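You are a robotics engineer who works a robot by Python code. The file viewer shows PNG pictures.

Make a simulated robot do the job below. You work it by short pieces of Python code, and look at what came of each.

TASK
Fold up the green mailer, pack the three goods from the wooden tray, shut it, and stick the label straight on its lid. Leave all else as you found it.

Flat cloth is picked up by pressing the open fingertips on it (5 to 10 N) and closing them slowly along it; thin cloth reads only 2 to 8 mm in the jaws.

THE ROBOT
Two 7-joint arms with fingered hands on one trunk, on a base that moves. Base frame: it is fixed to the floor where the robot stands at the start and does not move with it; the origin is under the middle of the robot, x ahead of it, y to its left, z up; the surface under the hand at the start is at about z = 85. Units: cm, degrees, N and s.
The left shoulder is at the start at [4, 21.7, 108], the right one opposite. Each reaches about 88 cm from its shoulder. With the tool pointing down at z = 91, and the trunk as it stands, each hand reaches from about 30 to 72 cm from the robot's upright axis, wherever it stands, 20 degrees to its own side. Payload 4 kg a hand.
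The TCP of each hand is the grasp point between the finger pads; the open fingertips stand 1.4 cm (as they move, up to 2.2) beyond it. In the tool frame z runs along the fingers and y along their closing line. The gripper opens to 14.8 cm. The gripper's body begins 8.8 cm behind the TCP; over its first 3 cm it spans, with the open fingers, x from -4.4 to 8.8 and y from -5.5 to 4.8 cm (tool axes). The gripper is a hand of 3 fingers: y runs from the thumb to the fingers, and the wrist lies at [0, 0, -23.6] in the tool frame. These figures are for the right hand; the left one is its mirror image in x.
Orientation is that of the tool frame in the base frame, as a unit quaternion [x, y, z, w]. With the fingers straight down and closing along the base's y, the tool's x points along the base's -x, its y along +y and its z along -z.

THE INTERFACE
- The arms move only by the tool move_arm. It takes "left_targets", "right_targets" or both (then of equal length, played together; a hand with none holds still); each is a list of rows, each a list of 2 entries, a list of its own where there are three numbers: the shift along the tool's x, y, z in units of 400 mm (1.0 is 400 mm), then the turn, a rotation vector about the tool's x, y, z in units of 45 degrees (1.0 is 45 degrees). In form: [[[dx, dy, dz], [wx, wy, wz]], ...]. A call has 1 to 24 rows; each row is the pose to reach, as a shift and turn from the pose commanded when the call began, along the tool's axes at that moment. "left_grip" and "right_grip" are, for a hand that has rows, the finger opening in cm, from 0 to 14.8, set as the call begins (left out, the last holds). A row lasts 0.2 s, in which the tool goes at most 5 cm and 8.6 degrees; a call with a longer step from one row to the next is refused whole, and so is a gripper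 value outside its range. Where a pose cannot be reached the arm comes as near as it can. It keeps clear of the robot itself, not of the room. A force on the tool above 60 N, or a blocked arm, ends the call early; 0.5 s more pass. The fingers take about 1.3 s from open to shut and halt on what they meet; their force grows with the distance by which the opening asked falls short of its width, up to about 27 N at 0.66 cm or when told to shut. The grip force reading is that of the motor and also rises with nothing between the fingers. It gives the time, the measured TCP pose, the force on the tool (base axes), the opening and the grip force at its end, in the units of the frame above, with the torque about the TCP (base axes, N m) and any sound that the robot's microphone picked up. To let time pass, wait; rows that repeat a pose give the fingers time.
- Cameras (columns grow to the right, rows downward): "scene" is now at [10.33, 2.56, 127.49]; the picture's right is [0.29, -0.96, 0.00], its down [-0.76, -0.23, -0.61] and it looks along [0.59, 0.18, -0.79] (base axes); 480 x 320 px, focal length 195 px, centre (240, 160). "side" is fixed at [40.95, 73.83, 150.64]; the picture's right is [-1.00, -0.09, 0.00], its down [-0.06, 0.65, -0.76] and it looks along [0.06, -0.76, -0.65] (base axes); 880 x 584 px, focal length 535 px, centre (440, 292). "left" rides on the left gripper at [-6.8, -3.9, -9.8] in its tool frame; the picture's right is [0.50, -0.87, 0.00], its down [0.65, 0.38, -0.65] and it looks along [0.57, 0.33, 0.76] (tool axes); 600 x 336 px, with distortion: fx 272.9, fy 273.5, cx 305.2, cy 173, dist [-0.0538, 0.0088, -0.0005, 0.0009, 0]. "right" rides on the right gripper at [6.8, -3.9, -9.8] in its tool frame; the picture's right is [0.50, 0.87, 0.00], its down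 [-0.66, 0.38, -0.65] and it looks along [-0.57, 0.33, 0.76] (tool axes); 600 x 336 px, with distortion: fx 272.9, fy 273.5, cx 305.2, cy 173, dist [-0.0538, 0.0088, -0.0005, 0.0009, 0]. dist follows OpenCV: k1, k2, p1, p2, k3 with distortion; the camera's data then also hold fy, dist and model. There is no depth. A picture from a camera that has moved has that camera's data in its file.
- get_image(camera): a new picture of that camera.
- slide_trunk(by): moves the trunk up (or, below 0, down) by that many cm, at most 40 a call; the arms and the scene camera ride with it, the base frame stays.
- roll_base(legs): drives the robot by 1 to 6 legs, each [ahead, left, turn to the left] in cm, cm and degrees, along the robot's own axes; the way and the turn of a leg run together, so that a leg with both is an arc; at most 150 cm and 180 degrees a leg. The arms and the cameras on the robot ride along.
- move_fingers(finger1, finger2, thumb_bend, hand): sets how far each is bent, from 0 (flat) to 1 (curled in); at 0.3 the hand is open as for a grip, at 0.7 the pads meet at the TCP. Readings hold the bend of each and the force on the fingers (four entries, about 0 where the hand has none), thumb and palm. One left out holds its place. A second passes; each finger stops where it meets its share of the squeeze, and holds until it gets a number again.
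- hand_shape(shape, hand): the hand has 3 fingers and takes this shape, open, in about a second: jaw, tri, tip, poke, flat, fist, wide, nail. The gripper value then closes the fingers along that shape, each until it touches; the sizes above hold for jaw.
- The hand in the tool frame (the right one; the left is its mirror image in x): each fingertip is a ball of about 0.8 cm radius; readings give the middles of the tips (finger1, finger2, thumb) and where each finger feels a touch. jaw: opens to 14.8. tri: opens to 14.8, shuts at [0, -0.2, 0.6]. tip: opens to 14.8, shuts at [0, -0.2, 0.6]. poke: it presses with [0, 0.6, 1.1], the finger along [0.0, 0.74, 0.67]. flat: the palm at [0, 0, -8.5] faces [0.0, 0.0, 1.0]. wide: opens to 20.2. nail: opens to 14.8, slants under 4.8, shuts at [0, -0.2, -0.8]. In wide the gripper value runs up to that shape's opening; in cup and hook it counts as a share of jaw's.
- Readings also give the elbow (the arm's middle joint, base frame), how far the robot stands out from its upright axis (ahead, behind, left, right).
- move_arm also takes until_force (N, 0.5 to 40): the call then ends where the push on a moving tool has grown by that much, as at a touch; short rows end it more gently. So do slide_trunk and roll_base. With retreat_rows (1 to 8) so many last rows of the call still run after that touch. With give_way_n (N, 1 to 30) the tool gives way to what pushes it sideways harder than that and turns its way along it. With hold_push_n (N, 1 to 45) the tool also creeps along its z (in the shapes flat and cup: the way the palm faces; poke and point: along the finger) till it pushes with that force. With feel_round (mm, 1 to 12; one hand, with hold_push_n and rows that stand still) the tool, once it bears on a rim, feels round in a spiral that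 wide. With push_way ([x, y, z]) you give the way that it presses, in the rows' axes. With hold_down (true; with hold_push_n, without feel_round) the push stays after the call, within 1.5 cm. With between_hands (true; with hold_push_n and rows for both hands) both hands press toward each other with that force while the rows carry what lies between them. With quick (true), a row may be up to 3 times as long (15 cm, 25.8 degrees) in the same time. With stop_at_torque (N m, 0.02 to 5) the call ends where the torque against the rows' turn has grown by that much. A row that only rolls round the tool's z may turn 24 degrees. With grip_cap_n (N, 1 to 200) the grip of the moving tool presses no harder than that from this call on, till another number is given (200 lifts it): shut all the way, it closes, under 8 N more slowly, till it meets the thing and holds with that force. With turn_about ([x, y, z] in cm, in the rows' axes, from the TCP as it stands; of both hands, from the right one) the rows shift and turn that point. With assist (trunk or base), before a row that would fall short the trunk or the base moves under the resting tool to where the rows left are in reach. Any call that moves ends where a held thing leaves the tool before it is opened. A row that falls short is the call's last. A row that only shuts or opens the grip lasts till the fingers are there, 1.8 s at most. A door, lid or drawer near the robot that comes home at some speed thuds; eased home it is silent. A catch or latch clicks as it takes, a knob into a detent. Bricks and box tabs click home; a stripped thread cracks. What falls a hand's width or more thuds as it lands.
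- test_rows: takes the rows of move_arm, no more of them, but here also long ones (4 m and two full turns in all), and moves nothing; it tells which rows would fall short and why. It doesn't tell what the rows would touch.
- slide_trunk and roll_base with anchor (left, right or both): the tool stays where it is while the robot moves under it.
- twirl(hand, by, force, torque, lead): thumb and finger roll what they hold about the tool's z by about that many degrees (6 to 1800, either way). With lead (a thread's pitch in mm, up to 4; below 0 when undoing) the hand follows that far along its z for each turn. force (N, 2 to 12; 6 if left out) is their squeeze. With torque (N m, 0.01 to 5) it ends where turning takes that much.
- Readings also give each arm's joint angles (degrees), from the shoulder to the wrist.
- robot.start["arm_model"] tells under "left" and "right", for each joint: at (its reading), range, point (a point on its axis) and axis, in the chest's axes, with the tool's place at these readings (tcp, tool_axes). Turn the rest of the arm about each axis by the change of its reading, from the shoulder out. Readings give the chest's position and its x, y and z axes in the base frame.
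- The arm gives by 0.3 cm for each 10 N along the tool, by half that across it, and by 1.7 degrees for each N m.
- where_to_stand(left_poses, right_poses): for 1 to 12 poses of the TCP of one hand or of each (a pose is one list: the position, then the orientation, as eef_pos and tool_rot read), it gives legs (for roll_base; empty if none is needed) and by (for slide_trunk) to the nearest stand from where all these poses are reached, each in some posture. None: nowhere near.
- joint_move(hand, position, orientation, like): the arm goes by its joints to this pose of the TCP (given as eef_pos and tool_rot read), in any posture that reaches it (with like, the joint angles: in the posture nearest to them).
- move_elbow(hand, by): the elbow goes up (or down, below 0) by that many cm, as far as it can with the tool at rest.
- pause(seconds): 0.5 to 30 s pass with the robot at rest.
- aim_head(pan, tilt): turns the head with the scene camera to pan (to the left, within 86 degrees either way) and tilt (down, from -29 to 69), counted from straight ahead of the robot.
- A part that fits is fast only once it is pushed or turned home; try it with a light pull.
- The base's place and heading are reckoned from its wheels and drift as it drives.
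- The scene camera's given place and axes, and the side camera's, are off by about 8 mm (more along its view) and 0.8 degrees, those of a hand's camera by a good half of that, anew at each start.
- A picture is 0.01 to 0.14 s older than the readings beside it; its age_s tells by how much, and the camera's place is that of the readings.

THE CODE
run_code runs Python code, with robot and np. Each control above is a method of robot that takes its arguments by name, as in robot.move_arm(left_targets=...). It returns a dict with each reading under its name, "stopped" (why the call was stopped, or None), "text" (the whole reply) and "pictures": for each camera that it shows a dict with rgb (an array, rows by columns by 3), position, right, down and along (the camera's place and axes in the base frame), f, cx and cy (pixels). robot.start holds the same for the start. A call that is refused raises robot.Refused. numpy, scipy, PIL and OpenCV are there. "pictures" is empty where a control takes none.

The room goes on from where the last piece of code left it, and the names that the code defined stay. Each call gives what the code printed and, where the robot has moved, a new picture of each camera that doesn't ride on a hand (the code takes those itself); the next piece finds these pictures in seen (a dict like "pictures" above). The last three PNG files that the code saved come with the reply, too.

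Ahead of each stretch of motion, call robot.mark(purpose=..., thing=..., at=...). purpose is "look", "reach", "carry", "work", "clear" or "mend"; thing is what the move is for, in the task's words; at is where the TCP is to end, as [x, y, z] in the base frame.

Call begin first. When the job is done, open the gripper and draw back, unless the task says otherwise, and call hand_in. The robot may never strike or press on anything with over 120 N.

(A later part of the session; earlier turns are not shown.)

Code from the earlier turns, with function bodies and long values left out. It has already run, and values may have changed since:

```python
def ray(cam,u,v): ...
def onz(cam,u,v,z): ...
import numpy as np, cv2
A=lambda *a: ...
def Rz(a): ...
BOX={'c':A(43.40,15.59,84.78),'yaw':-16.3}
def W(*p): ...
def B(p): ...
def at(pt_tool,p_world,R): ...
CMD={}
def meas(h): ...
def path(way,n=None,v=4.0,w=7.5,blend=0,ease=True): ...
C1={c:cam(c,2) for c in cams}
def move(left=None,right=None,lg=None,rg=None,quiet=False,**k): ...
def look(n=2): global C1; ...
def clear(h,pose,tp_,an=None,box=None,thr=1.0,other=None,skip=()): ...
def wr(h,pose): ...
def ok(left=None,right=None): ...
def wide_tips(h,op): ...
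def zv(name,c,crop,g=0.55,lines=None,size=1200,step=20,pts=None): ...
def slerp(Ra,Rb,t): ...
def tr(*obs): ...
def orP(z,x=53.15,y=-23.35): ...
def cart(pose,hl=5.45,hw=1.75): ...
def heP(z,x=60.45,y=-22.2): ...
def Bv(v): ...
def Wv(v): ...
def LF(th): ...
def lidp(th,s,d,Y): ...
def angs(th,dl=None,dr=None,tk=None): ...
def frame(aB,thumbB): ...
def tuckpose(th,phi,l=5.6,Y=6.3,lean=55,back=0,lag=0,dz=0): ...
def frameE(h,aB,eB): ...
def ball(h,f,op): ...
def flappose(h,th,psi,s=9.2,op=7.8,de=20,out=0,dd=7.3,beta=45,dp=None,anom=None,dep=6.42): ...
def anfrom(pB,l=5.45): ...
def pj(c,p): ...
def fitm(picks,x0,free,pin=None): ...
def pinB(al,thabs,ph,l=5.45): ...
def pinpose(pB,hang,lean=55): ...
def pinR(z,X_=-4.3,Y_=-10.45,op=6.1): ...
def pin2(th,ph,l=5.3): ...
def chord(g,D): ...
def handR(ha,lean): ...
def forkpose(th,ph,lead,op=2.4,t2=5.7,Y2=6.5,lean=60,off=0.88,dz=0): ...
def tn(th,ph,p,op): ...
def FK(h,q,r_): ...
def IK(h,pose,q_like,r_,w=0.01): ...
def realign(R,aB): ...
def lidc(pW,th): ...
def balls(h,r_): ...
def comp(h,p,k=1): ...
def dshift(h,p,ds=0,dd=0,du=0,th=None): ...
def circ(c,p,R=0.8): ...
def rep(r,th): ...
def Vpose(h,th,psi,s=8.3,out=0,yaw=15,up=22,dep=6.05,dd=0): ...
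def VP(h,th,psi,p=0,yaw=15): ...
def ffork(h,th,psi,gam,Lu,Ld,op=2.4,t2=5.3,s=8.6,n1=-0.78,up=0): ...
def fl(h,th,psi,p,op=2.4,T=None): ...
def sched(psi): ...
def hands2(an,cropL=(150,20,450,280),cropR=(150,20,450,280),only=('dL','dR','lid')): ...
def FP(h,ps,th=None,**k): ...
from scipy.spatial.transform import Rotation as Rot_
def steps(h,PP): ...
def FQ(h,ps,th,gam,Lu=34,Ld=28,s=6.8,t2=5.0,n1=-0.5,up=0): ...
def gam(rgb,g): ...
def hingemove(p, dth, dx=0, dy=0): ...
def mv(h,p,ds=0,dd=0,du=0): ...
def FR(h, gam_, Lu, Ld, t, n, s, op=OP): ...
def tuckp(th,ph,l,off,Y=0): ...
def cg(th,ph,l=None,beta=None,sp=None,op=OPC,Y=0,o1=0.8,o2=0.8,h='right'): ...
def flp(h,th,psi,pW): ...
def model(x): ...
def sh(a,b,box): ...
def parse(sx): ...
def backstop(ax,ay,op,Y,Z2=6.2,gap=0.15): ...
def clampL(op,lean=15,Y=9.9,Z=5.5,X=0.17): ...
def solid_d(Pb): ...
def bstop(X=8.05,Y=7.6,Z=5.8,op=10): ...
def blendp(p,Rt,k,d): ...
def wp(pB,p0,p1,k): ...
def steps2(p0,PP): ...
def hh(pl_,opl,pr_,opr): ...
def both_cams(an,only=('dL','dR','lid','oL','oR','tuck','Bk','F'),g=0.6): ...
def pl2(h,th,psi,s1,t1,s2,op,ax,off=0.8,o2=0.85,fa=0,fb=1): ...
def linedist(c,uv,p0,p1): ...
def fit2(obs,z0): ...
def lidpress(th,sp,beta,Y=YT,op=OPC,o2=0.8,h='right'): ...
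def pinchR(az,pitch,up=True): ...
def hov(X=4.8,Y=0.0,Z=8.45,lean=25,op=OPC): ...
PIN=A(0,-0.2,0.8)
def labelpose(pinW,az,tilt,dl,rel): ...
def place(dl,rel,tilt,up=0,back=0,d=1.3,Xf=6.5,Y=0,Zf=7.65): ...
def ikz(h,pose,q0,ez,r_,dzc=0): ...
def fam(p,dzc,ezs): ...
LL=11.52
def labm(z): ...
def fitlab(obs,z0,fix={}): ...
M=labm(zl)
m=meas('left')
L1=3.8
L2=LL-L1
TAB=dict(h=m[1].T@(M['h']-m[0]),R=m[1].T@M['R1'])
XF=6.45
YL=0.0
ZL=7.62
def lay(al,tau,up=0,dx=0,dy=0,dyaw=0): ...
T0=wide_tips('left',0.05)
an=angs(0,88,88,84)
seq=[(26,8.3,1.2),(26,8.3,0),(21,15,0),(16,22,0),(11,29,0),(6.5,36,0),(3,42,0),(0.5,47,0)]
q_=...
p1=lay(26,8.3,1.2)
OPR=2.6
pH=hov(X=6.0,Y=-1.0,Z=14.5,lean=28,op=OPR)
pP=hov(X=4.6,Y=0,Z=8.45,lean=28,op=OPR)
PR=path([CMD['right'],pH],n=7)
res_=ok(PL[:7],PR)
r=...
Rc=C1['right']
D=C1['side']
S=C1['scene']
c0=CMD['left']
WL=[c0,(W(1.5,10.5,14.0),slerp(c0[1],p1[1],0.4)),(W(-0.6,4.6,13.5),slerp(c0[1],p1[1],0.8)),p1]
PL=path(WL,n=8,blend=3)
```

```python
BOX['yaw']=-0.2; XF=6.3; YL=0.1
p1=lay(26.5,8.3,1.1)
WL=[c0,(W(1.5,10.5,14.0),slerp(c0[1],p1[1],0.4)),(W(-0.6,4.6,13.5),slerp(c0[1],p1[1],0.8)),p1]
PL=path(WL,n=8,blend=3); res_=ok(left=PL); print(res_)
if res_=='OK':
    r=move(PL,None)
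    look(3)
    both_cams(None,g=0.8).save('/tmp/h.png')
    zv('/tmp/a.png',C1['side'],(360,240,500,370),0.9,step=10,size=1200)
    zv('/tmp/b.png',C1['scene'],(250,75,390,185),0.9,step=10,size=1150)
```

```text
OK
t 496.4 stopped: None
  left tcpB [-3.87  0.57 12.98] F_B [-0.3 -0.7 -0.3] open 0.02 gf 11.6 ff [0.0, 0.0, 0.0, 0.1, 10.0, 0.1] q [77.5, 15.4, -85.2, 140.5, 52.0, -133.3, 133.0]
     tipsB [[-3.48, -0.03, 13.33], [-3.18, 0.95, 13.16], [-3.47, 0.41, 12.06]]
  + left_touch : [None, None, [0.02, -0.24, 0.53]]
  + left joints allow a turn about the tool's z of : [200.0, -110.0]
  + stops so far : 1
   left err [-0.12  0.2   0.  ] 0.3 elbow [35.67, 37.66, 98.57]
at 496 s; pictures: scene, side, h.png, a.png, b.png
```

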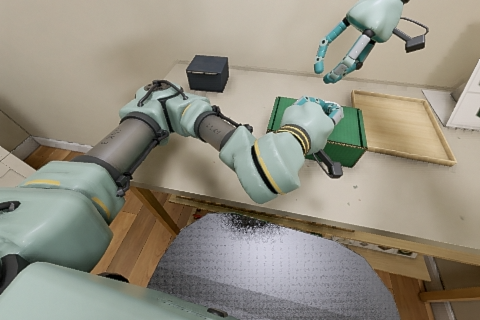

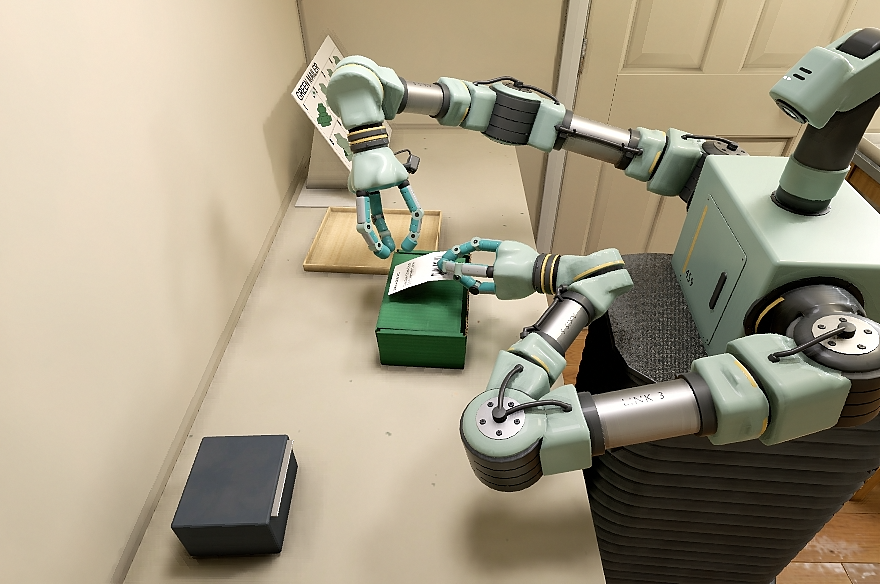

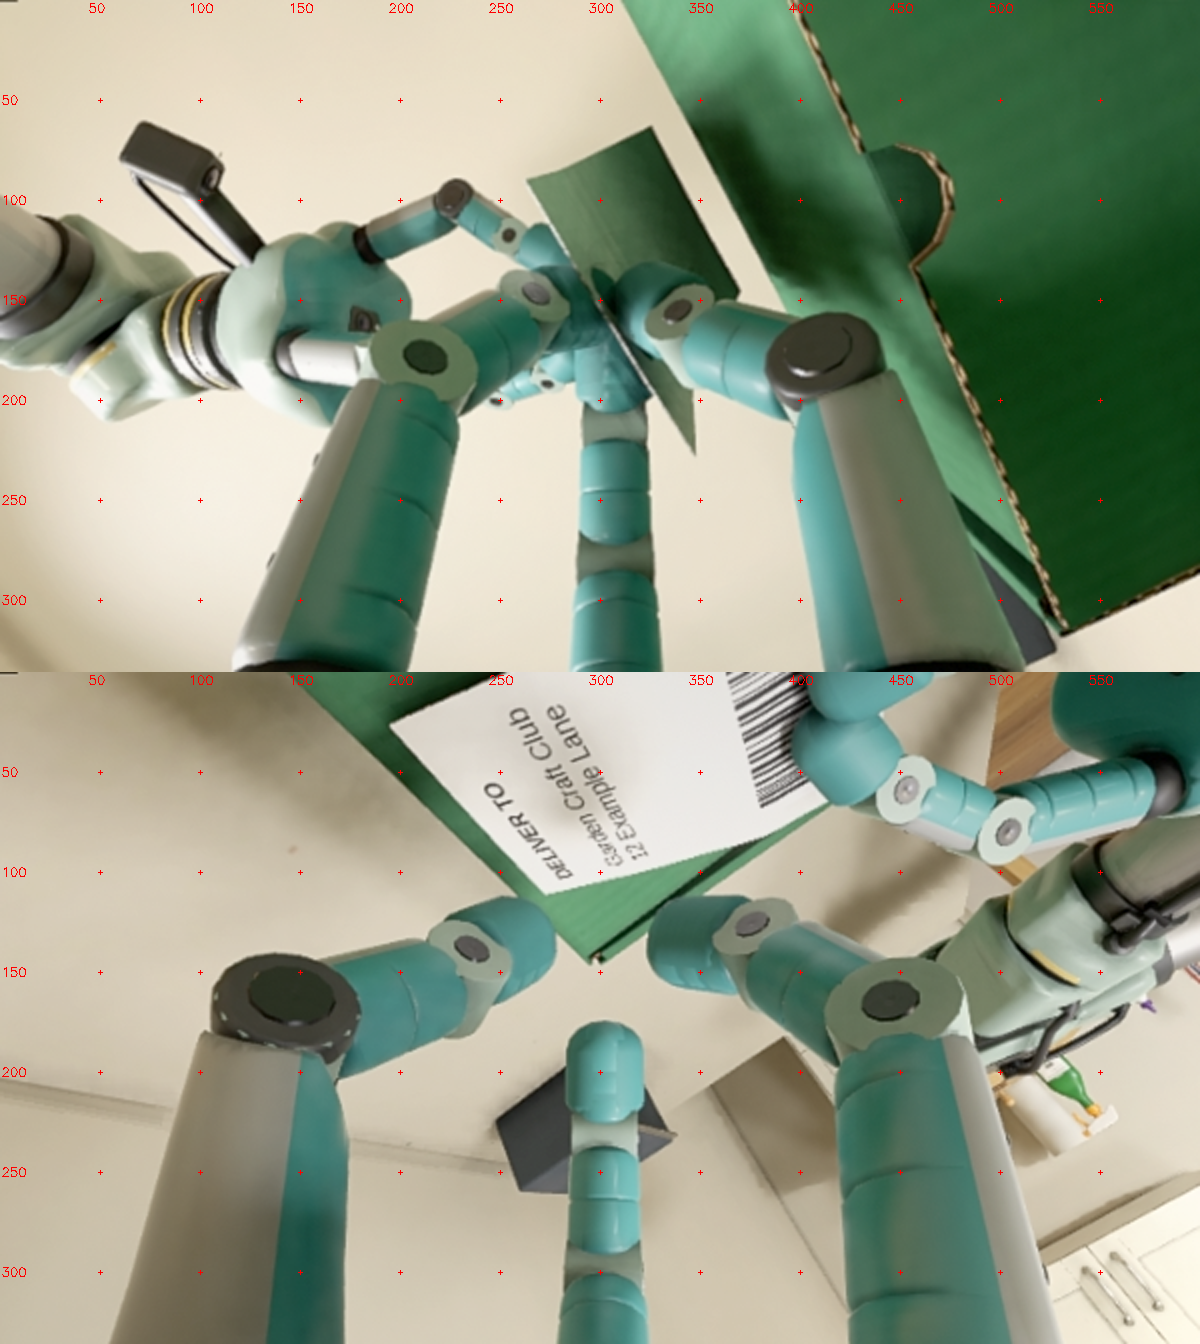

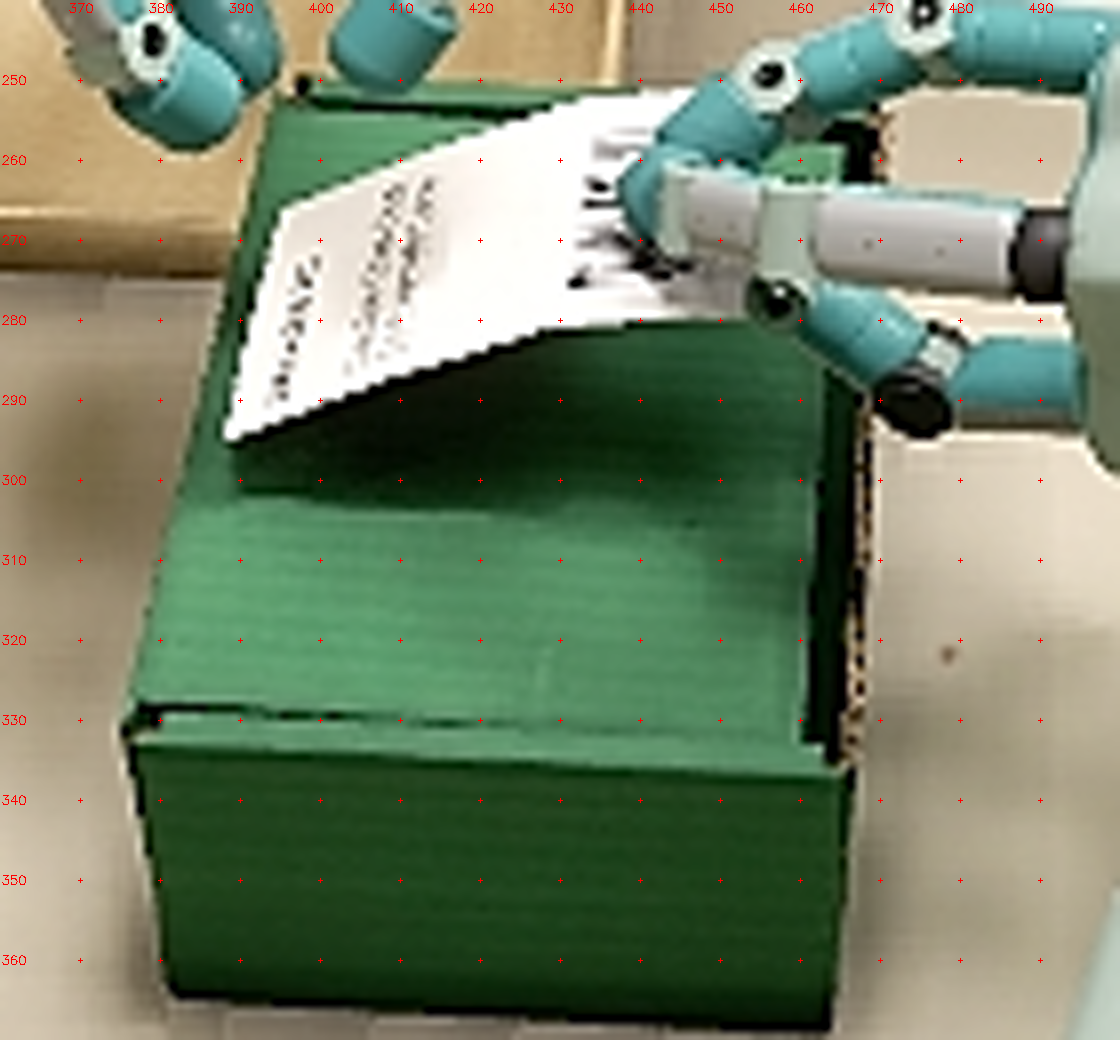

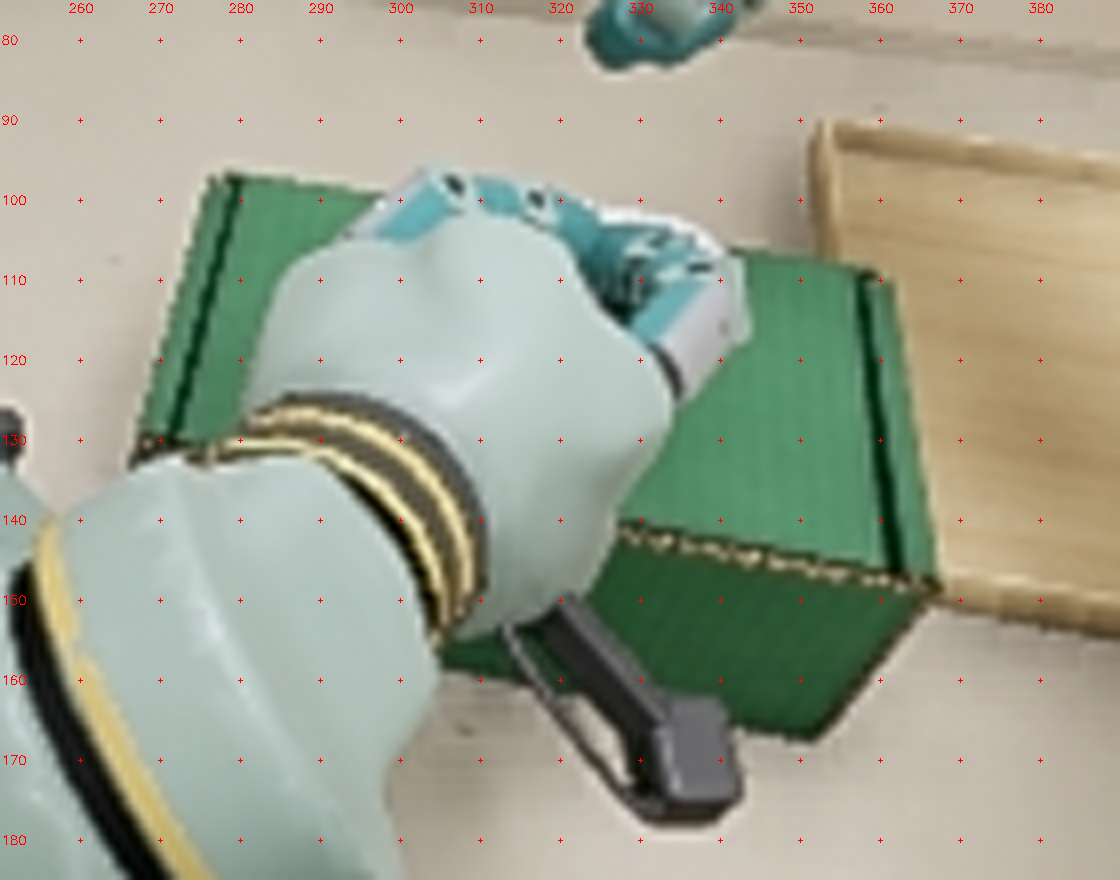

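```python
Rc=C1['right']; D=C1['side']; S=C1['scene']; Lc=C1['left']
obs=[(Rc,'fR',(194,24)),(Rc,'fL',(272,112)),(D,'fR',(395,266.5)),(D,'fL',(388,295.2)),(D,'hL',(428,281.3)),(D,'hR',(433,252)),(Lc,'nR',(263,89.5)),(Lc,'nL',(347.5,228)),(Lc,'hR',(281,84.5)),(Lc,'fR',(325.5,63)),(Lc,'fL',(369.5,146))]
zl=fitlab(obs,[44.3,4.8,97.8,0,8,18,0,3.8])
M=labm(zl); print({k:B(M[k]).round(2).tolist() for k in ('n','h','f','fL','fR')})
print('wanted h',B(p1[0]+p1[1]@TAB['h']).round(2))
for k in ('fR','fL'):
    o=[(c,uv) for c,n,uv in obs if n==k]; print(k,B(tr(*o)[0]).round(2),B(tr(*o[:2])[0]).round(2), 'rightcam at that z',B(onz(Rc,*o[0][1],M[k][2])).round(2),'side',B(onz(D,*o[1][1],M[k][2])).round(2))
# the lid's rear edge height from the left camera's silhouette
for uv in ((310,0),(340,56),(388,150)):
    d=ray(Lc,*uv); o=A(*Lc['position']); db=Bv(d); ob=B(o); t=(6.95-ob[0])/db[0]; print((ob+t*db).round(2))
```

```text
lab [44.14  4.84 97.9  -0.68  7.44 20.15  0.11  3.98] res [0.04, 0.16, 0.04, 0.03, 0.01, 0.03, -0.07, -0.01, -0.02, -0.07, -0.0, 0.07, -0.06, -0.05, 0.1, 0.16, -0.08, -0.07, -0.05, -0.2, 0.08, -0.05]
{'n': [-4.47, 0.15, 12.9], 'h': [-0.52, 0.12, 12.39], 'f': [6.16, 0.07, 8.9], 'fL': [6.2, 3.93, 8.9], 'fR': [6.13, -3.79, 8.89]}
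wanted h [-0.61  0.1  12.16]
fR [ 6.12 -3.76  8.9 ] [ 6.12 -3.89  8.84] rightcam at that z [ 6.06 -3.91  8.89] side [ 6.15 -3.84  8.89]
fL [6.17 3.9  8.93] [6.17 3.88 8.87] rightcam at that z [6.2  3.86 8.9 ] side [6.13 3.93 8.9 ]
Traceback (most recent call last):
  File "code410", line 10, in <module>
    d=ray(Lc,*uv); o=A(*Lc['position']); db=Bv(d); ob=B(o); t=(6.95-ob[0])/db[0]; print((ob+t*db).round(2))
                                            ~~^^^
  File "code278", line 1, in Bv
    def Bv(v): return Rz(BOX['yaw']).T@np.asarray(v,float)
                      ~~~~~~~~~~~~~~~~^~~~~~~~~~~~~~~~~~~~
ValueError: matmul: Input operand 1 has a mismatch in its core dimension 0, with gufunc signature (n?,k),(k,m?)->(n?,m?) (size 2 is different from 3)
at 496 s; pictures: none, as the robot has not moved
```

```python
zl=fitlab(obs,list(zl),fix={7:3.9}); M=labm(zl); m=meas('left'); L1=3.9; L2=LL-L1
TAB=dict(h=m[1].T@(M['h']-m[0]),R=m[1].T@M['R1'])
XF=6.33; YL=0.05; ZL=7.6
SEQ=[(27.4,7.6,0.6),(27,8.5,0.05),(22,14.5,0),(16.5,21.5,0),(11.5,28.5,0),(7,35,0),(3.5,41,0),(1.0,46,0)]
PL=[lay(*s,dyaw=-0.2) for s in SEQ]
print(steps('left',PL)); res_=ok(left=PL); print(res_,[clear('left',p,T0,an,thr=0.6) for p in PL])
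if res_=='OK':
    robot.mark(purpose='carry',thing='label',at=[float(v) for v in PL[-1][0]])
    r=move(PL[:5],None,until_force=5)
    look(2)
    both_cams(None,g=0.8).save('/tmp/h.png')
    zv('/tmp/a.png',C1['side'],(360,240,500,370),0.9,step=10,size=1200)
```

```text
lab [44.17  4.85 97.91 -0.71  7.27 20.33  0.15  3.9 ] res [0.03, 0.16, 0.02, 0.04, -0.0, 0.04, -0.09, 0.0, 0.03, -0.09, 0.05, 0.06, -0.05, -0.04, 0.09, 0.15, -0.1, -0.05, -0.03, -0.2, 0.08, -0.05]
[(0.7, 0.6), (0.55, 0.9), (0.37, 6.0), (0.32, 7.0), (0.28, 7.0), (0.3, 6.5), (0.27, 6.0), (0.24, 5.0)]
OK ['', '', '', '', '', '', '', '']
t 498.3 stopped: None
  left tcpB [-4.04  0.5  10.85] F_B [-0.7 -0.8  0.5] open 0.02 gf 12.1 ff [0.0, 0.0, 0.1, 0.0, 10.1, 0.0] q [81.2, 16.0, -75.4, 135.6, 78.6, -128.5, 136.2]
     tipsB [[-3.54, -0.09, 11.03], [-3.33, 0.88, 10.77], [-4.0, 0.34, 9.84]]
  + left_touch : [None, None, [0.02, -0.2, 0.54]]
  + left joints allow a turn about the tool's z of : [360.0, -40.0]
  + stops so far : 1
   left err [-0.03 -0.    0.01] 0.3 elbow [36.32, 37.91, 101.67]
at 498 s; pictures: scene, side, h.png, a.png
```

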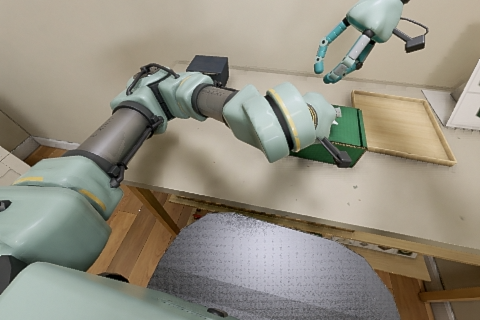

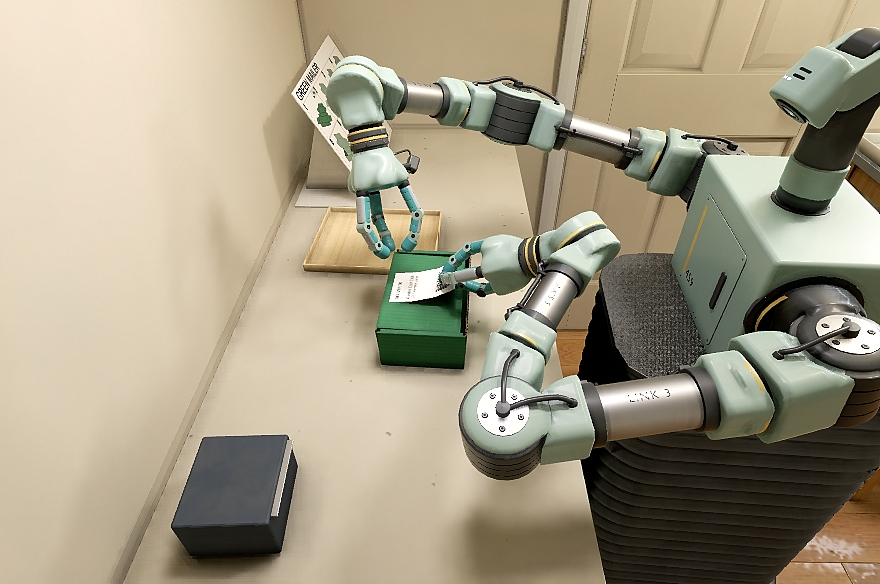

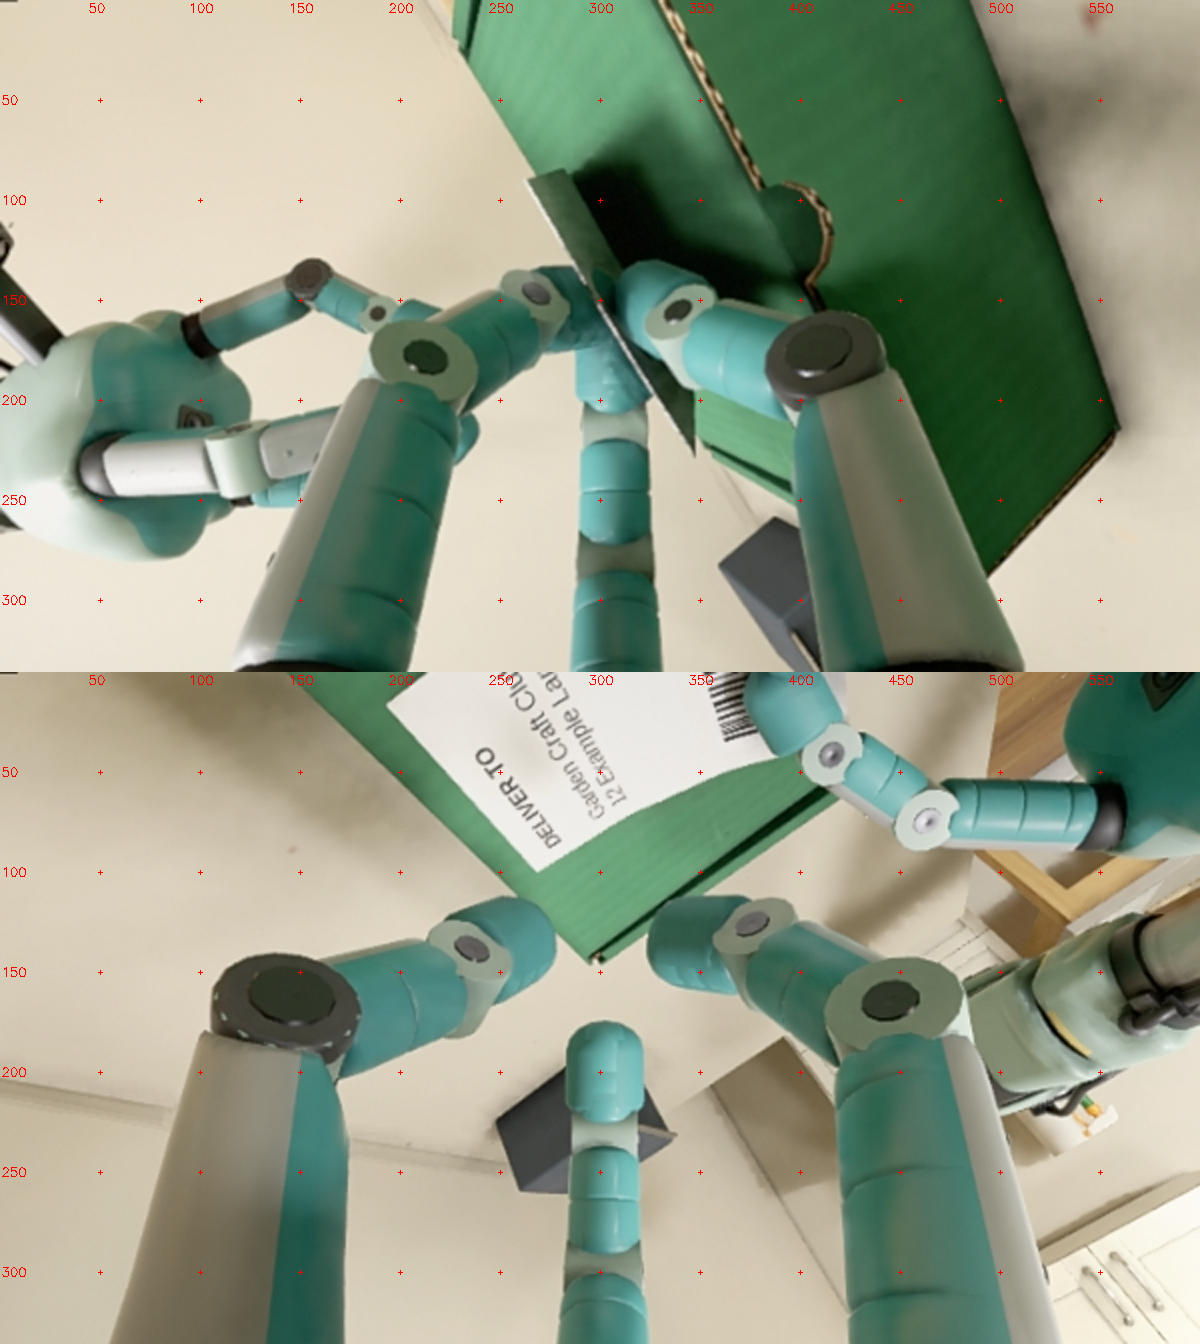

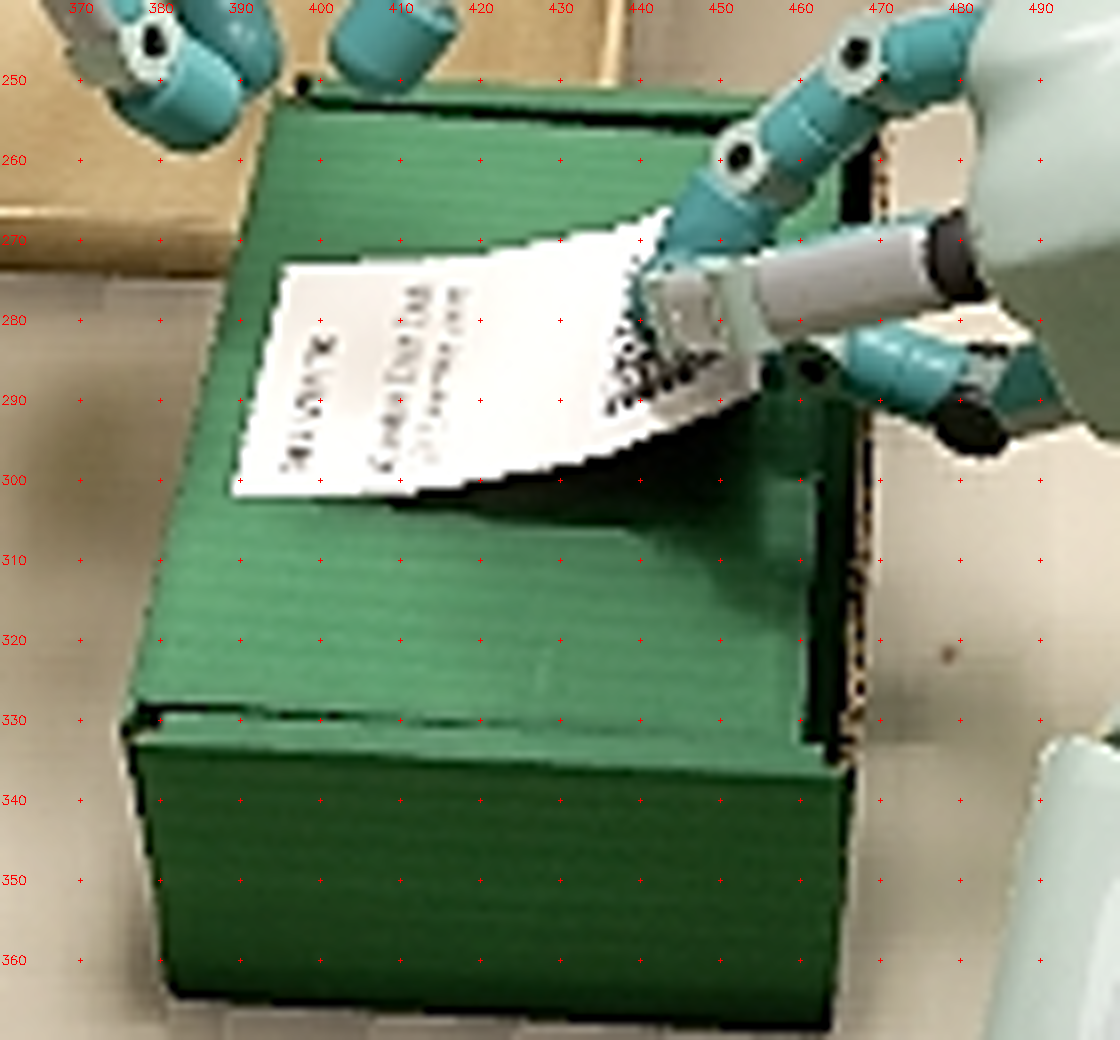

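```python
Rc=C1['right']; D=C1['side']
for nm,uv,uv2 in (('fR',(193,16.5),(395.5,273)),('fL',(268,100),(389,302))):
    print(nm,B(onz(Rc,*uv,92.6)).round(2),B(onz(D,*uv2,92.6)).round(2),B(tr((Rc,uv),(D,uv2))[0]).round(2))
for uv in ((155,0),(240,88.5),(293,144)): print(B(onz(Rc,*uv,92.55)).round(2))
pP=hov(X=4.4,Y=0.05,Z=8.3,lean=28,op=OPR)
print(clear('right',pP,wide_tips('right',OPR),an,thr=1.5),hh(lay(1,46),0.05,pP,OPR),wr('right',pP))
```

```text
fR [ 6.07 -3.66  7.6 ] [ 6.11 -3.65  7.6 ] [ 6.09 -3.66  7.59]
fL [6.05 3.91 7.6 ] [6.02 4.12 7.6 ] [6.06 4.   7.5 ]
[ 6.9  -5.28  7.55]
[6.97 1.65 7.55]
[ 7.06 10.06  7.55]
f2_tip/lid 0.1 f2_dist/lid 0.2 f2_mid/lid 1.0 f2_dist/Bk 1.3 f2_mid/Bk 1.4 1.5 59.15169127094747
at 498 s; pictures: none, as the robot has not moved
```

```python
PL=[lay(*s,dyaw=-0.3,dx=d_) for s,d_ in zip([(9,31.5,0),(7,35,0),(5,38.5,0),(3.3,41.5,0),(1.8,44,0),(1.0,46,0)],(0.03,0.07,0.11,0.15,0.18,0.2))]
pA=hov(X=4.5,Y=0.05,Z=8.9,lean=28,op=OPR)
PR=path([CMD['right'],pA],n=6)
res_=ok(PL,PR); print(res_,min(hh(a_,0.05,b_,OPR) for a_,b_ in zip(PL,PR)))
if res_=='OK':
    robot.mark(purpose='work',thing='label',at=[float(v) for v in pP[0]])
    r=move(PL,PR)
    look(2); Rc=C1['right']
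    both_cams(None,g=0.8).save('/tmp/h.png')
    zv('/tmp/a.png',C1['side'],(360,240,500,370),0.9,step=10,size=1200)
```

```text
OK 1.7
t 500.6 stopped: None
  left tcpB [-3.37  0.56 10.34] F_B [-0.7  0.1  0.1] open 0.02 gf 12.8 ff [0.0, 0.0, 0.0, 0.1, 10.3, 0.1] q [84.2, 17.4, -69.2, 125.2, 94.6, -118.5, 128.6]
     tipsB [[-2.84, -0.04, 10.36], [-2.72, 0.93, 10.05], [-3.63, 0.39, 9.37]]
  right tcpB [ 3.83  1.3  10.64] F_B [0.1 0.9 0.2] open 2.74 gf 0.0 ff [0.0, 0.1, 0.0, 0.0, 0.1, 0.0] q [94.1, 16.4, -75.2, 60.8, -108.3, 120.1, 68.9]
     tipsB [[1.69, 1.34, 10.69], [4.75, 3.28, 10.64], [4.63, -0.09, 9.12]]
  + left_touch : [None, None, [-0.05, -0.21, 0.43]]
  + left joints allow a turn about the tool's z of : [300.0, -40.0]
  + right joints allow a turn about the tool's z of : [110.0, -240.0]
  + stops so far : 1
   left err [-0.06  0.03  0.1 ] 0.1 elbow [36.12, 39.07, 103.81]
   right err [ 0.05 -0.   -0.01] 0.1 elbow [36.16, -20.08, 109.42]
at 501 s; pictures: scene, side, h.png, a.png
```

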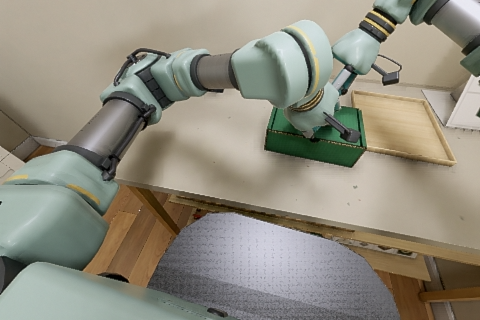

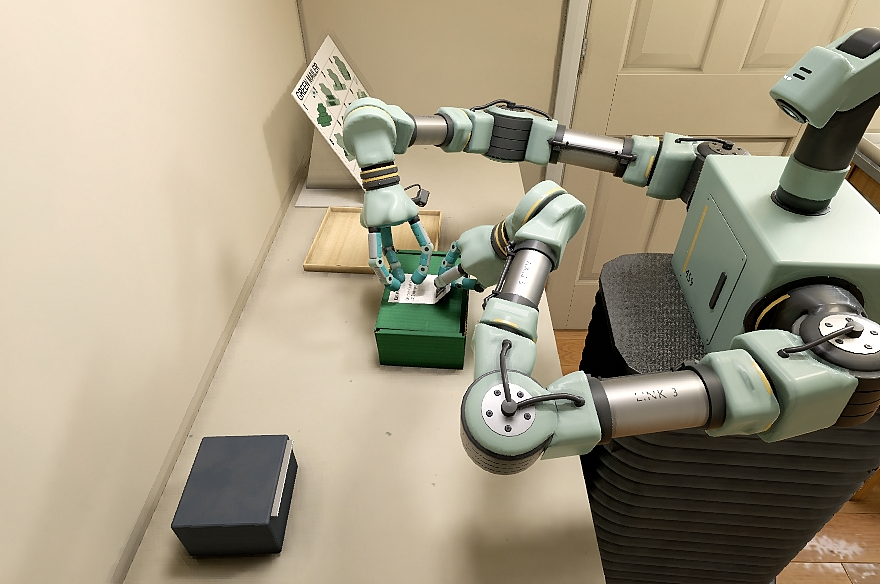

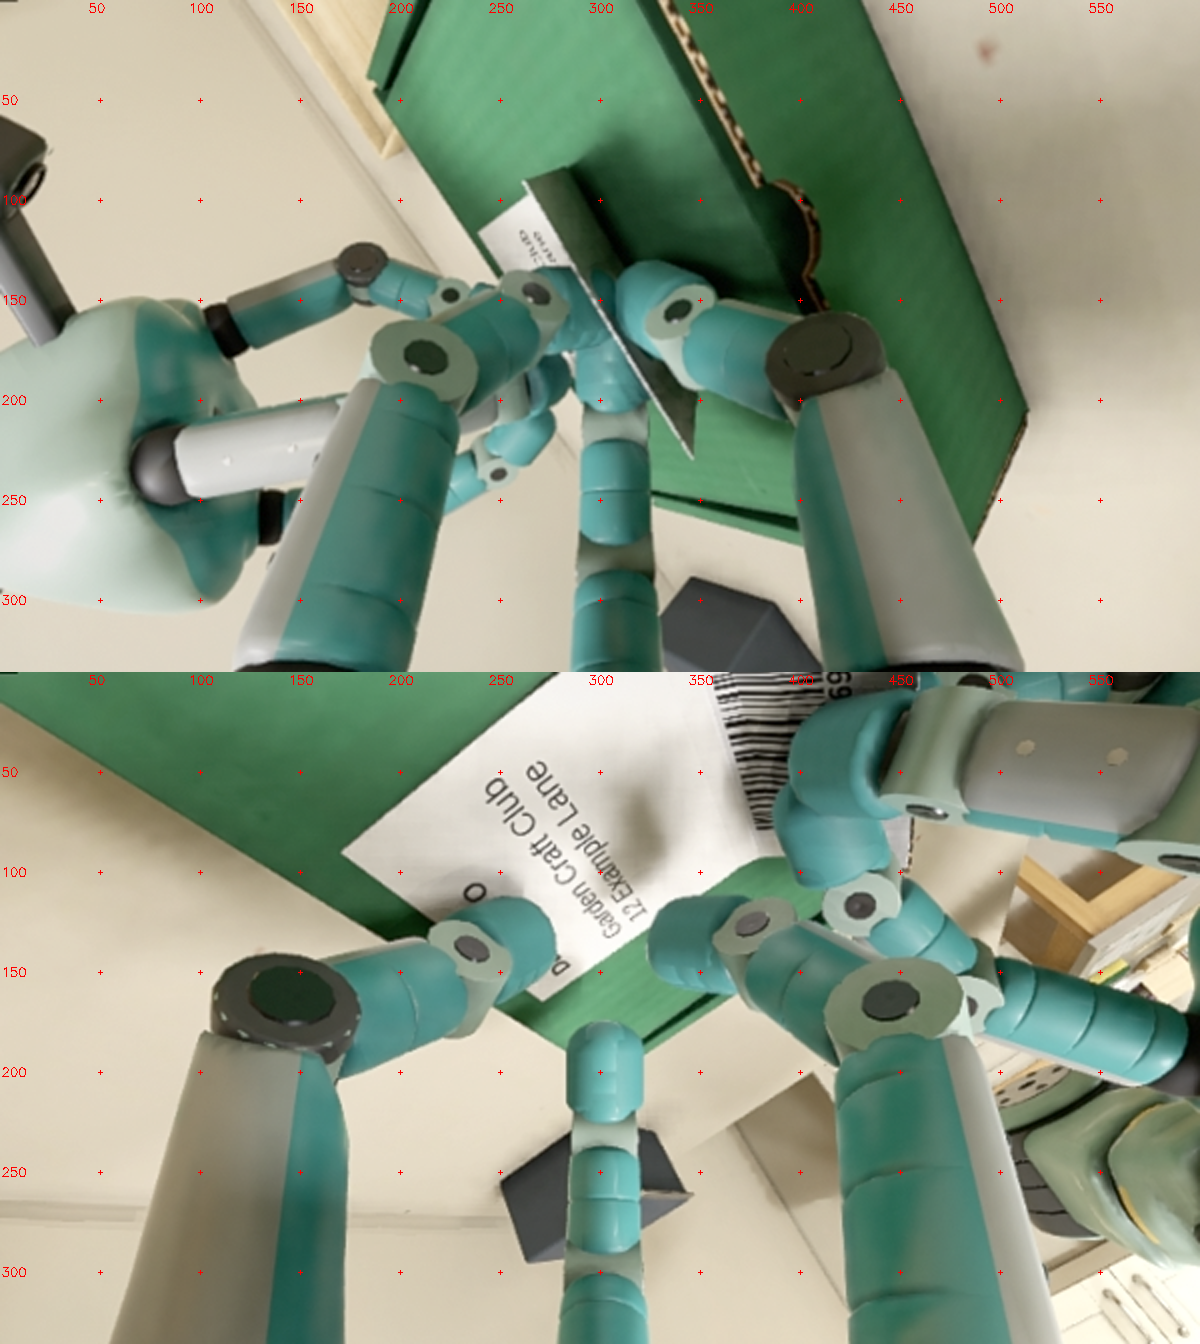

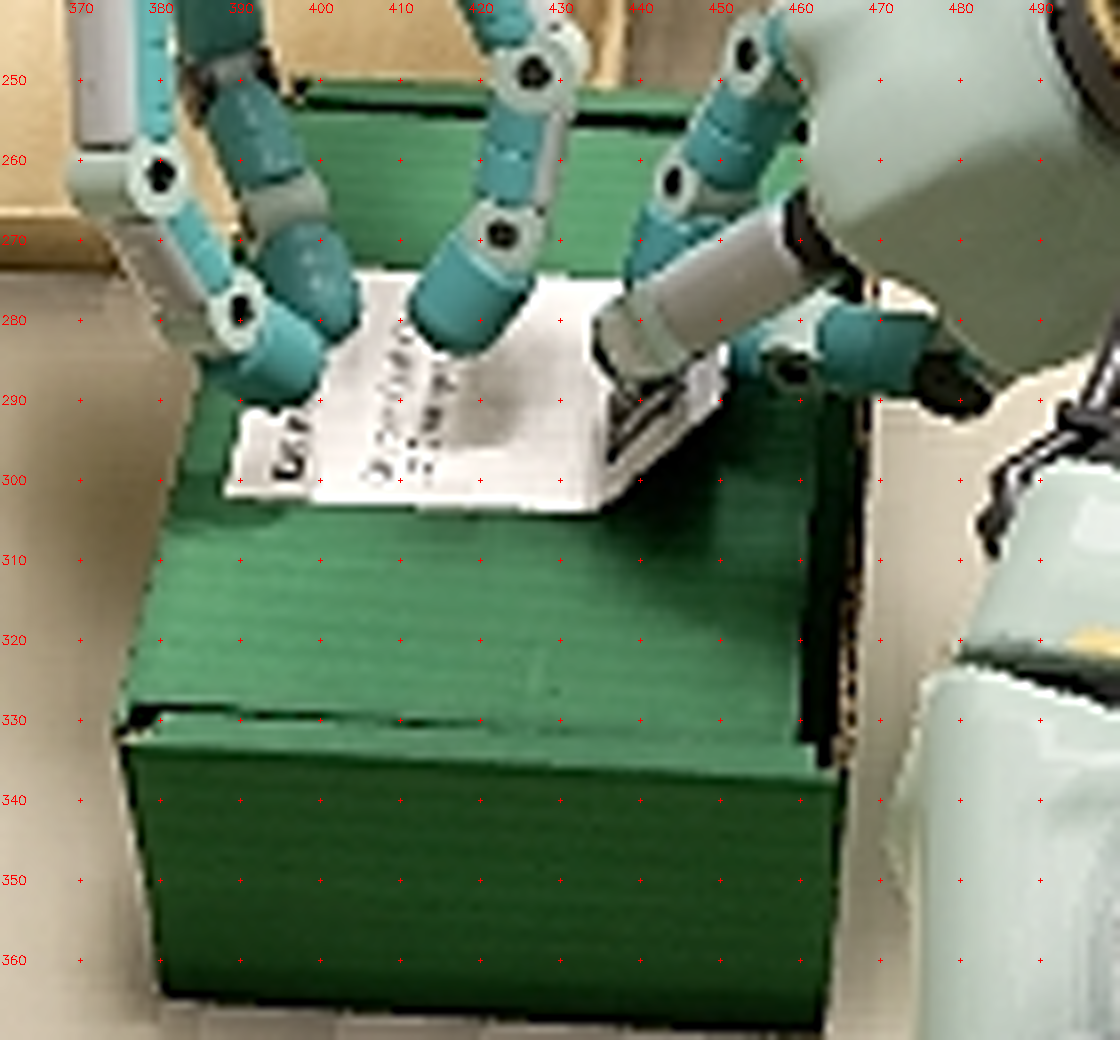

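```python
BOX['c']=W(0.15,0,0)
PR=[hov(X=4.35,Y=0.05,Z=z_,lean=28,op=OPR) for z_ in (8.5,8.2,7.95,7.75)]
r=move(None,PR,until_force=6)
print([B(b).round(2) for b in balls('right',r)])
c0=CMD['left']; tdir=-(c0[1]@TAB['R'][:,0])
pend=(W(-9,17,19),slerp(c0[1],lay(0,60,dyaw=-25)[1],1.0))
WL=[c0,(c0[0]+tdir*2.6+A(0,0,0.1),c0[1]),(c0[0]+tdir*6+A(0,3,0.5),slerp(c0[1],pend[1],0.25)),pend]
PLa=[(c0[0]+tdir*k+A(0,0,0.1),c0[1]) for k in (0.1,0.6,1.5,2.7)]
PLb=path([PLa[-1]]+WL[2:],n=6,blend=2)
print(ok(left=PLa+PLb),steps('left',PLa+PLb),[round(wr('left',p),1) for p in PLb])
q_=r['left_joint angles']
for p in PLb[1::2]:
    q_,e,mg,el=ikz('left',p,q_,105,r); print(q_.round(),round(mg))
```

```text
t 502.0 stopped: None
  right tcpB [3.53 1.27 9.67] F_B [ 1.51 -1.79  4.7 ] open 2.59 gf 0.1 ff [0.0, 0.0, 0.0, 0.0, 5.1, 0.1] q [93.0, 16.7, -75.1, 61.8, -108.5, 118.8, 69.6]
     tipsB [[1.39, 1.31, 9.71], [4.45, 3.25, 9.67], [4.17, 0.08, 8.33]]
  + left_touch : [None, None, [-0.02, -0.16, 0.46]]
  + right_touch : [None, None, [-0.47, -1.99, 1.43]]
  + right joints allow a turn about the tool's z of : [110.0, -240.0]
  + stops so far : 1
   right err [-0.1  -0.03  0.17] 0.3 elbow [36.06, -20.29, 109.1]
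[array([1.33, 1.42, 9.48]), array([4.39, 3.36, 9.43]), array([4.1 , 0.19, 8.09])]
OK [(0.19, 0.0), (0.5, 0.0), (0.9, 0.0), (1.2, 0.0), (2.01, 3.0), (3.62, 5.7), (3.66, 5.5), (3.66, 5.5), (3.66, 5.5), (2.01, 3.0)] [np.float64(34.5), np.float64(34.0), np.float64(34.6), np.float64(35.9), np.float64(37.7), np.float64(38.8)]
[  85.   23.  -55.  129.  116. -125.  124.] 15
[  84.   34.  -46.  125.  131. -123.  104.] 19
[  83.   40.  -40.  119.  146. -128.   93.] 18
at 502 s; pictures: scene, side
```

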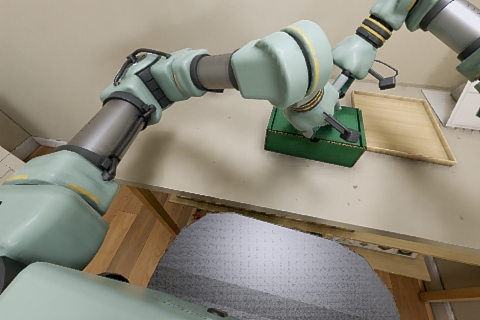

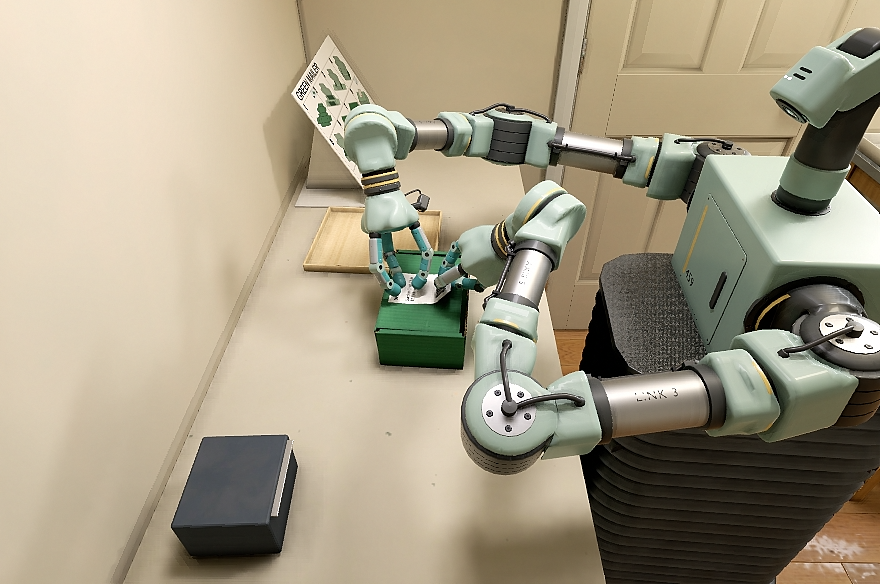

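```python
pend=(W(-4,22,18),lay(0,42,dyaw=-15)[1])
PLb=path([PLa[-1],(c0[0]+tdir*4.5+A(0,5,1.0),slerp(c0[1],pend[1],0.3)),pend],n=7,blend=2)
q_=r['left_joint angles']
for p in PLb:
    q_,e,mg,el=ikz('left',p,q_,105,r); print(q_.round(),round(mg),round(wr('left',p),1),clear('left',p,wide_tips('left',7),an,thr=1.5))
res_=ok(left=PLa+PLb); print(res_)
if res_=='OK':
    robot.mark(purpose='clear',thing='label',at=[float(v) for v in pend[0]])
    r=move(PLa+PLb[:2],None,lg=1.1)
    print(r['right_finger forces'])
    look(2)
    both_cams(None,g=0.8).save('/tmp/h.png')
    zv('/tmp/a.png',C1['side'],(360,240,500,370),0.9,step=10,size=1200)
```

```text
[  86.   20.  -65.  130.  102. -122.  130.] 14 33.9 
[  85.   26.  -60.  133.  105. -120.  124.] 11 32.2 
[  85.   33.  -57.  134.  106. -114.  114.] 10 31.8 
[  84.   41.  -55.  133.  107. -107.  102.] 11 32.1 
[  83.   48.  -53.  131.  109. -101.   90.] 13 33.0 
[ 82.  54. -50. 128. 112. -96.  78.] 16 34.4 
[ 81.  57. -49. 126. 114. -94.  71.] 18 35.3 
OK
t 504.6 stopped: None
  left tcpB [-6.21  5.85 14.62] F_B [ 0.7 -0.6 -0.2] open 1.18 gf 0.0 ff [0.0, 0.1, 0.0, 0.1, 0.8, 0.0] q [88.3, 26.9, -63.2, 133.1, 104.1, -116.3, 124.0]
     tipsB [[-5.74, 4.75, 14.88], [-5.09, 6.47, 14.47], [-6.82, 5.78, 13.51]]
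  + left_touch : [None, None, [-0.08, -0.58, 0.27]]
  + right_touch : [None, None, [-0.55, -2.23, 1.5]]
  + left joints allow a turn about the tool's z of : [310.0, -50.0]
  + stops so far : 1
   left err [0.21 0.12 0.18] 0.3 elbow [34.21, 45.05, 106.75]
[0.1, 0.1, 0.0, 0.0, 8.3, 0.0]
at 505 s; pictures: scene, side, h.png, a.png
```

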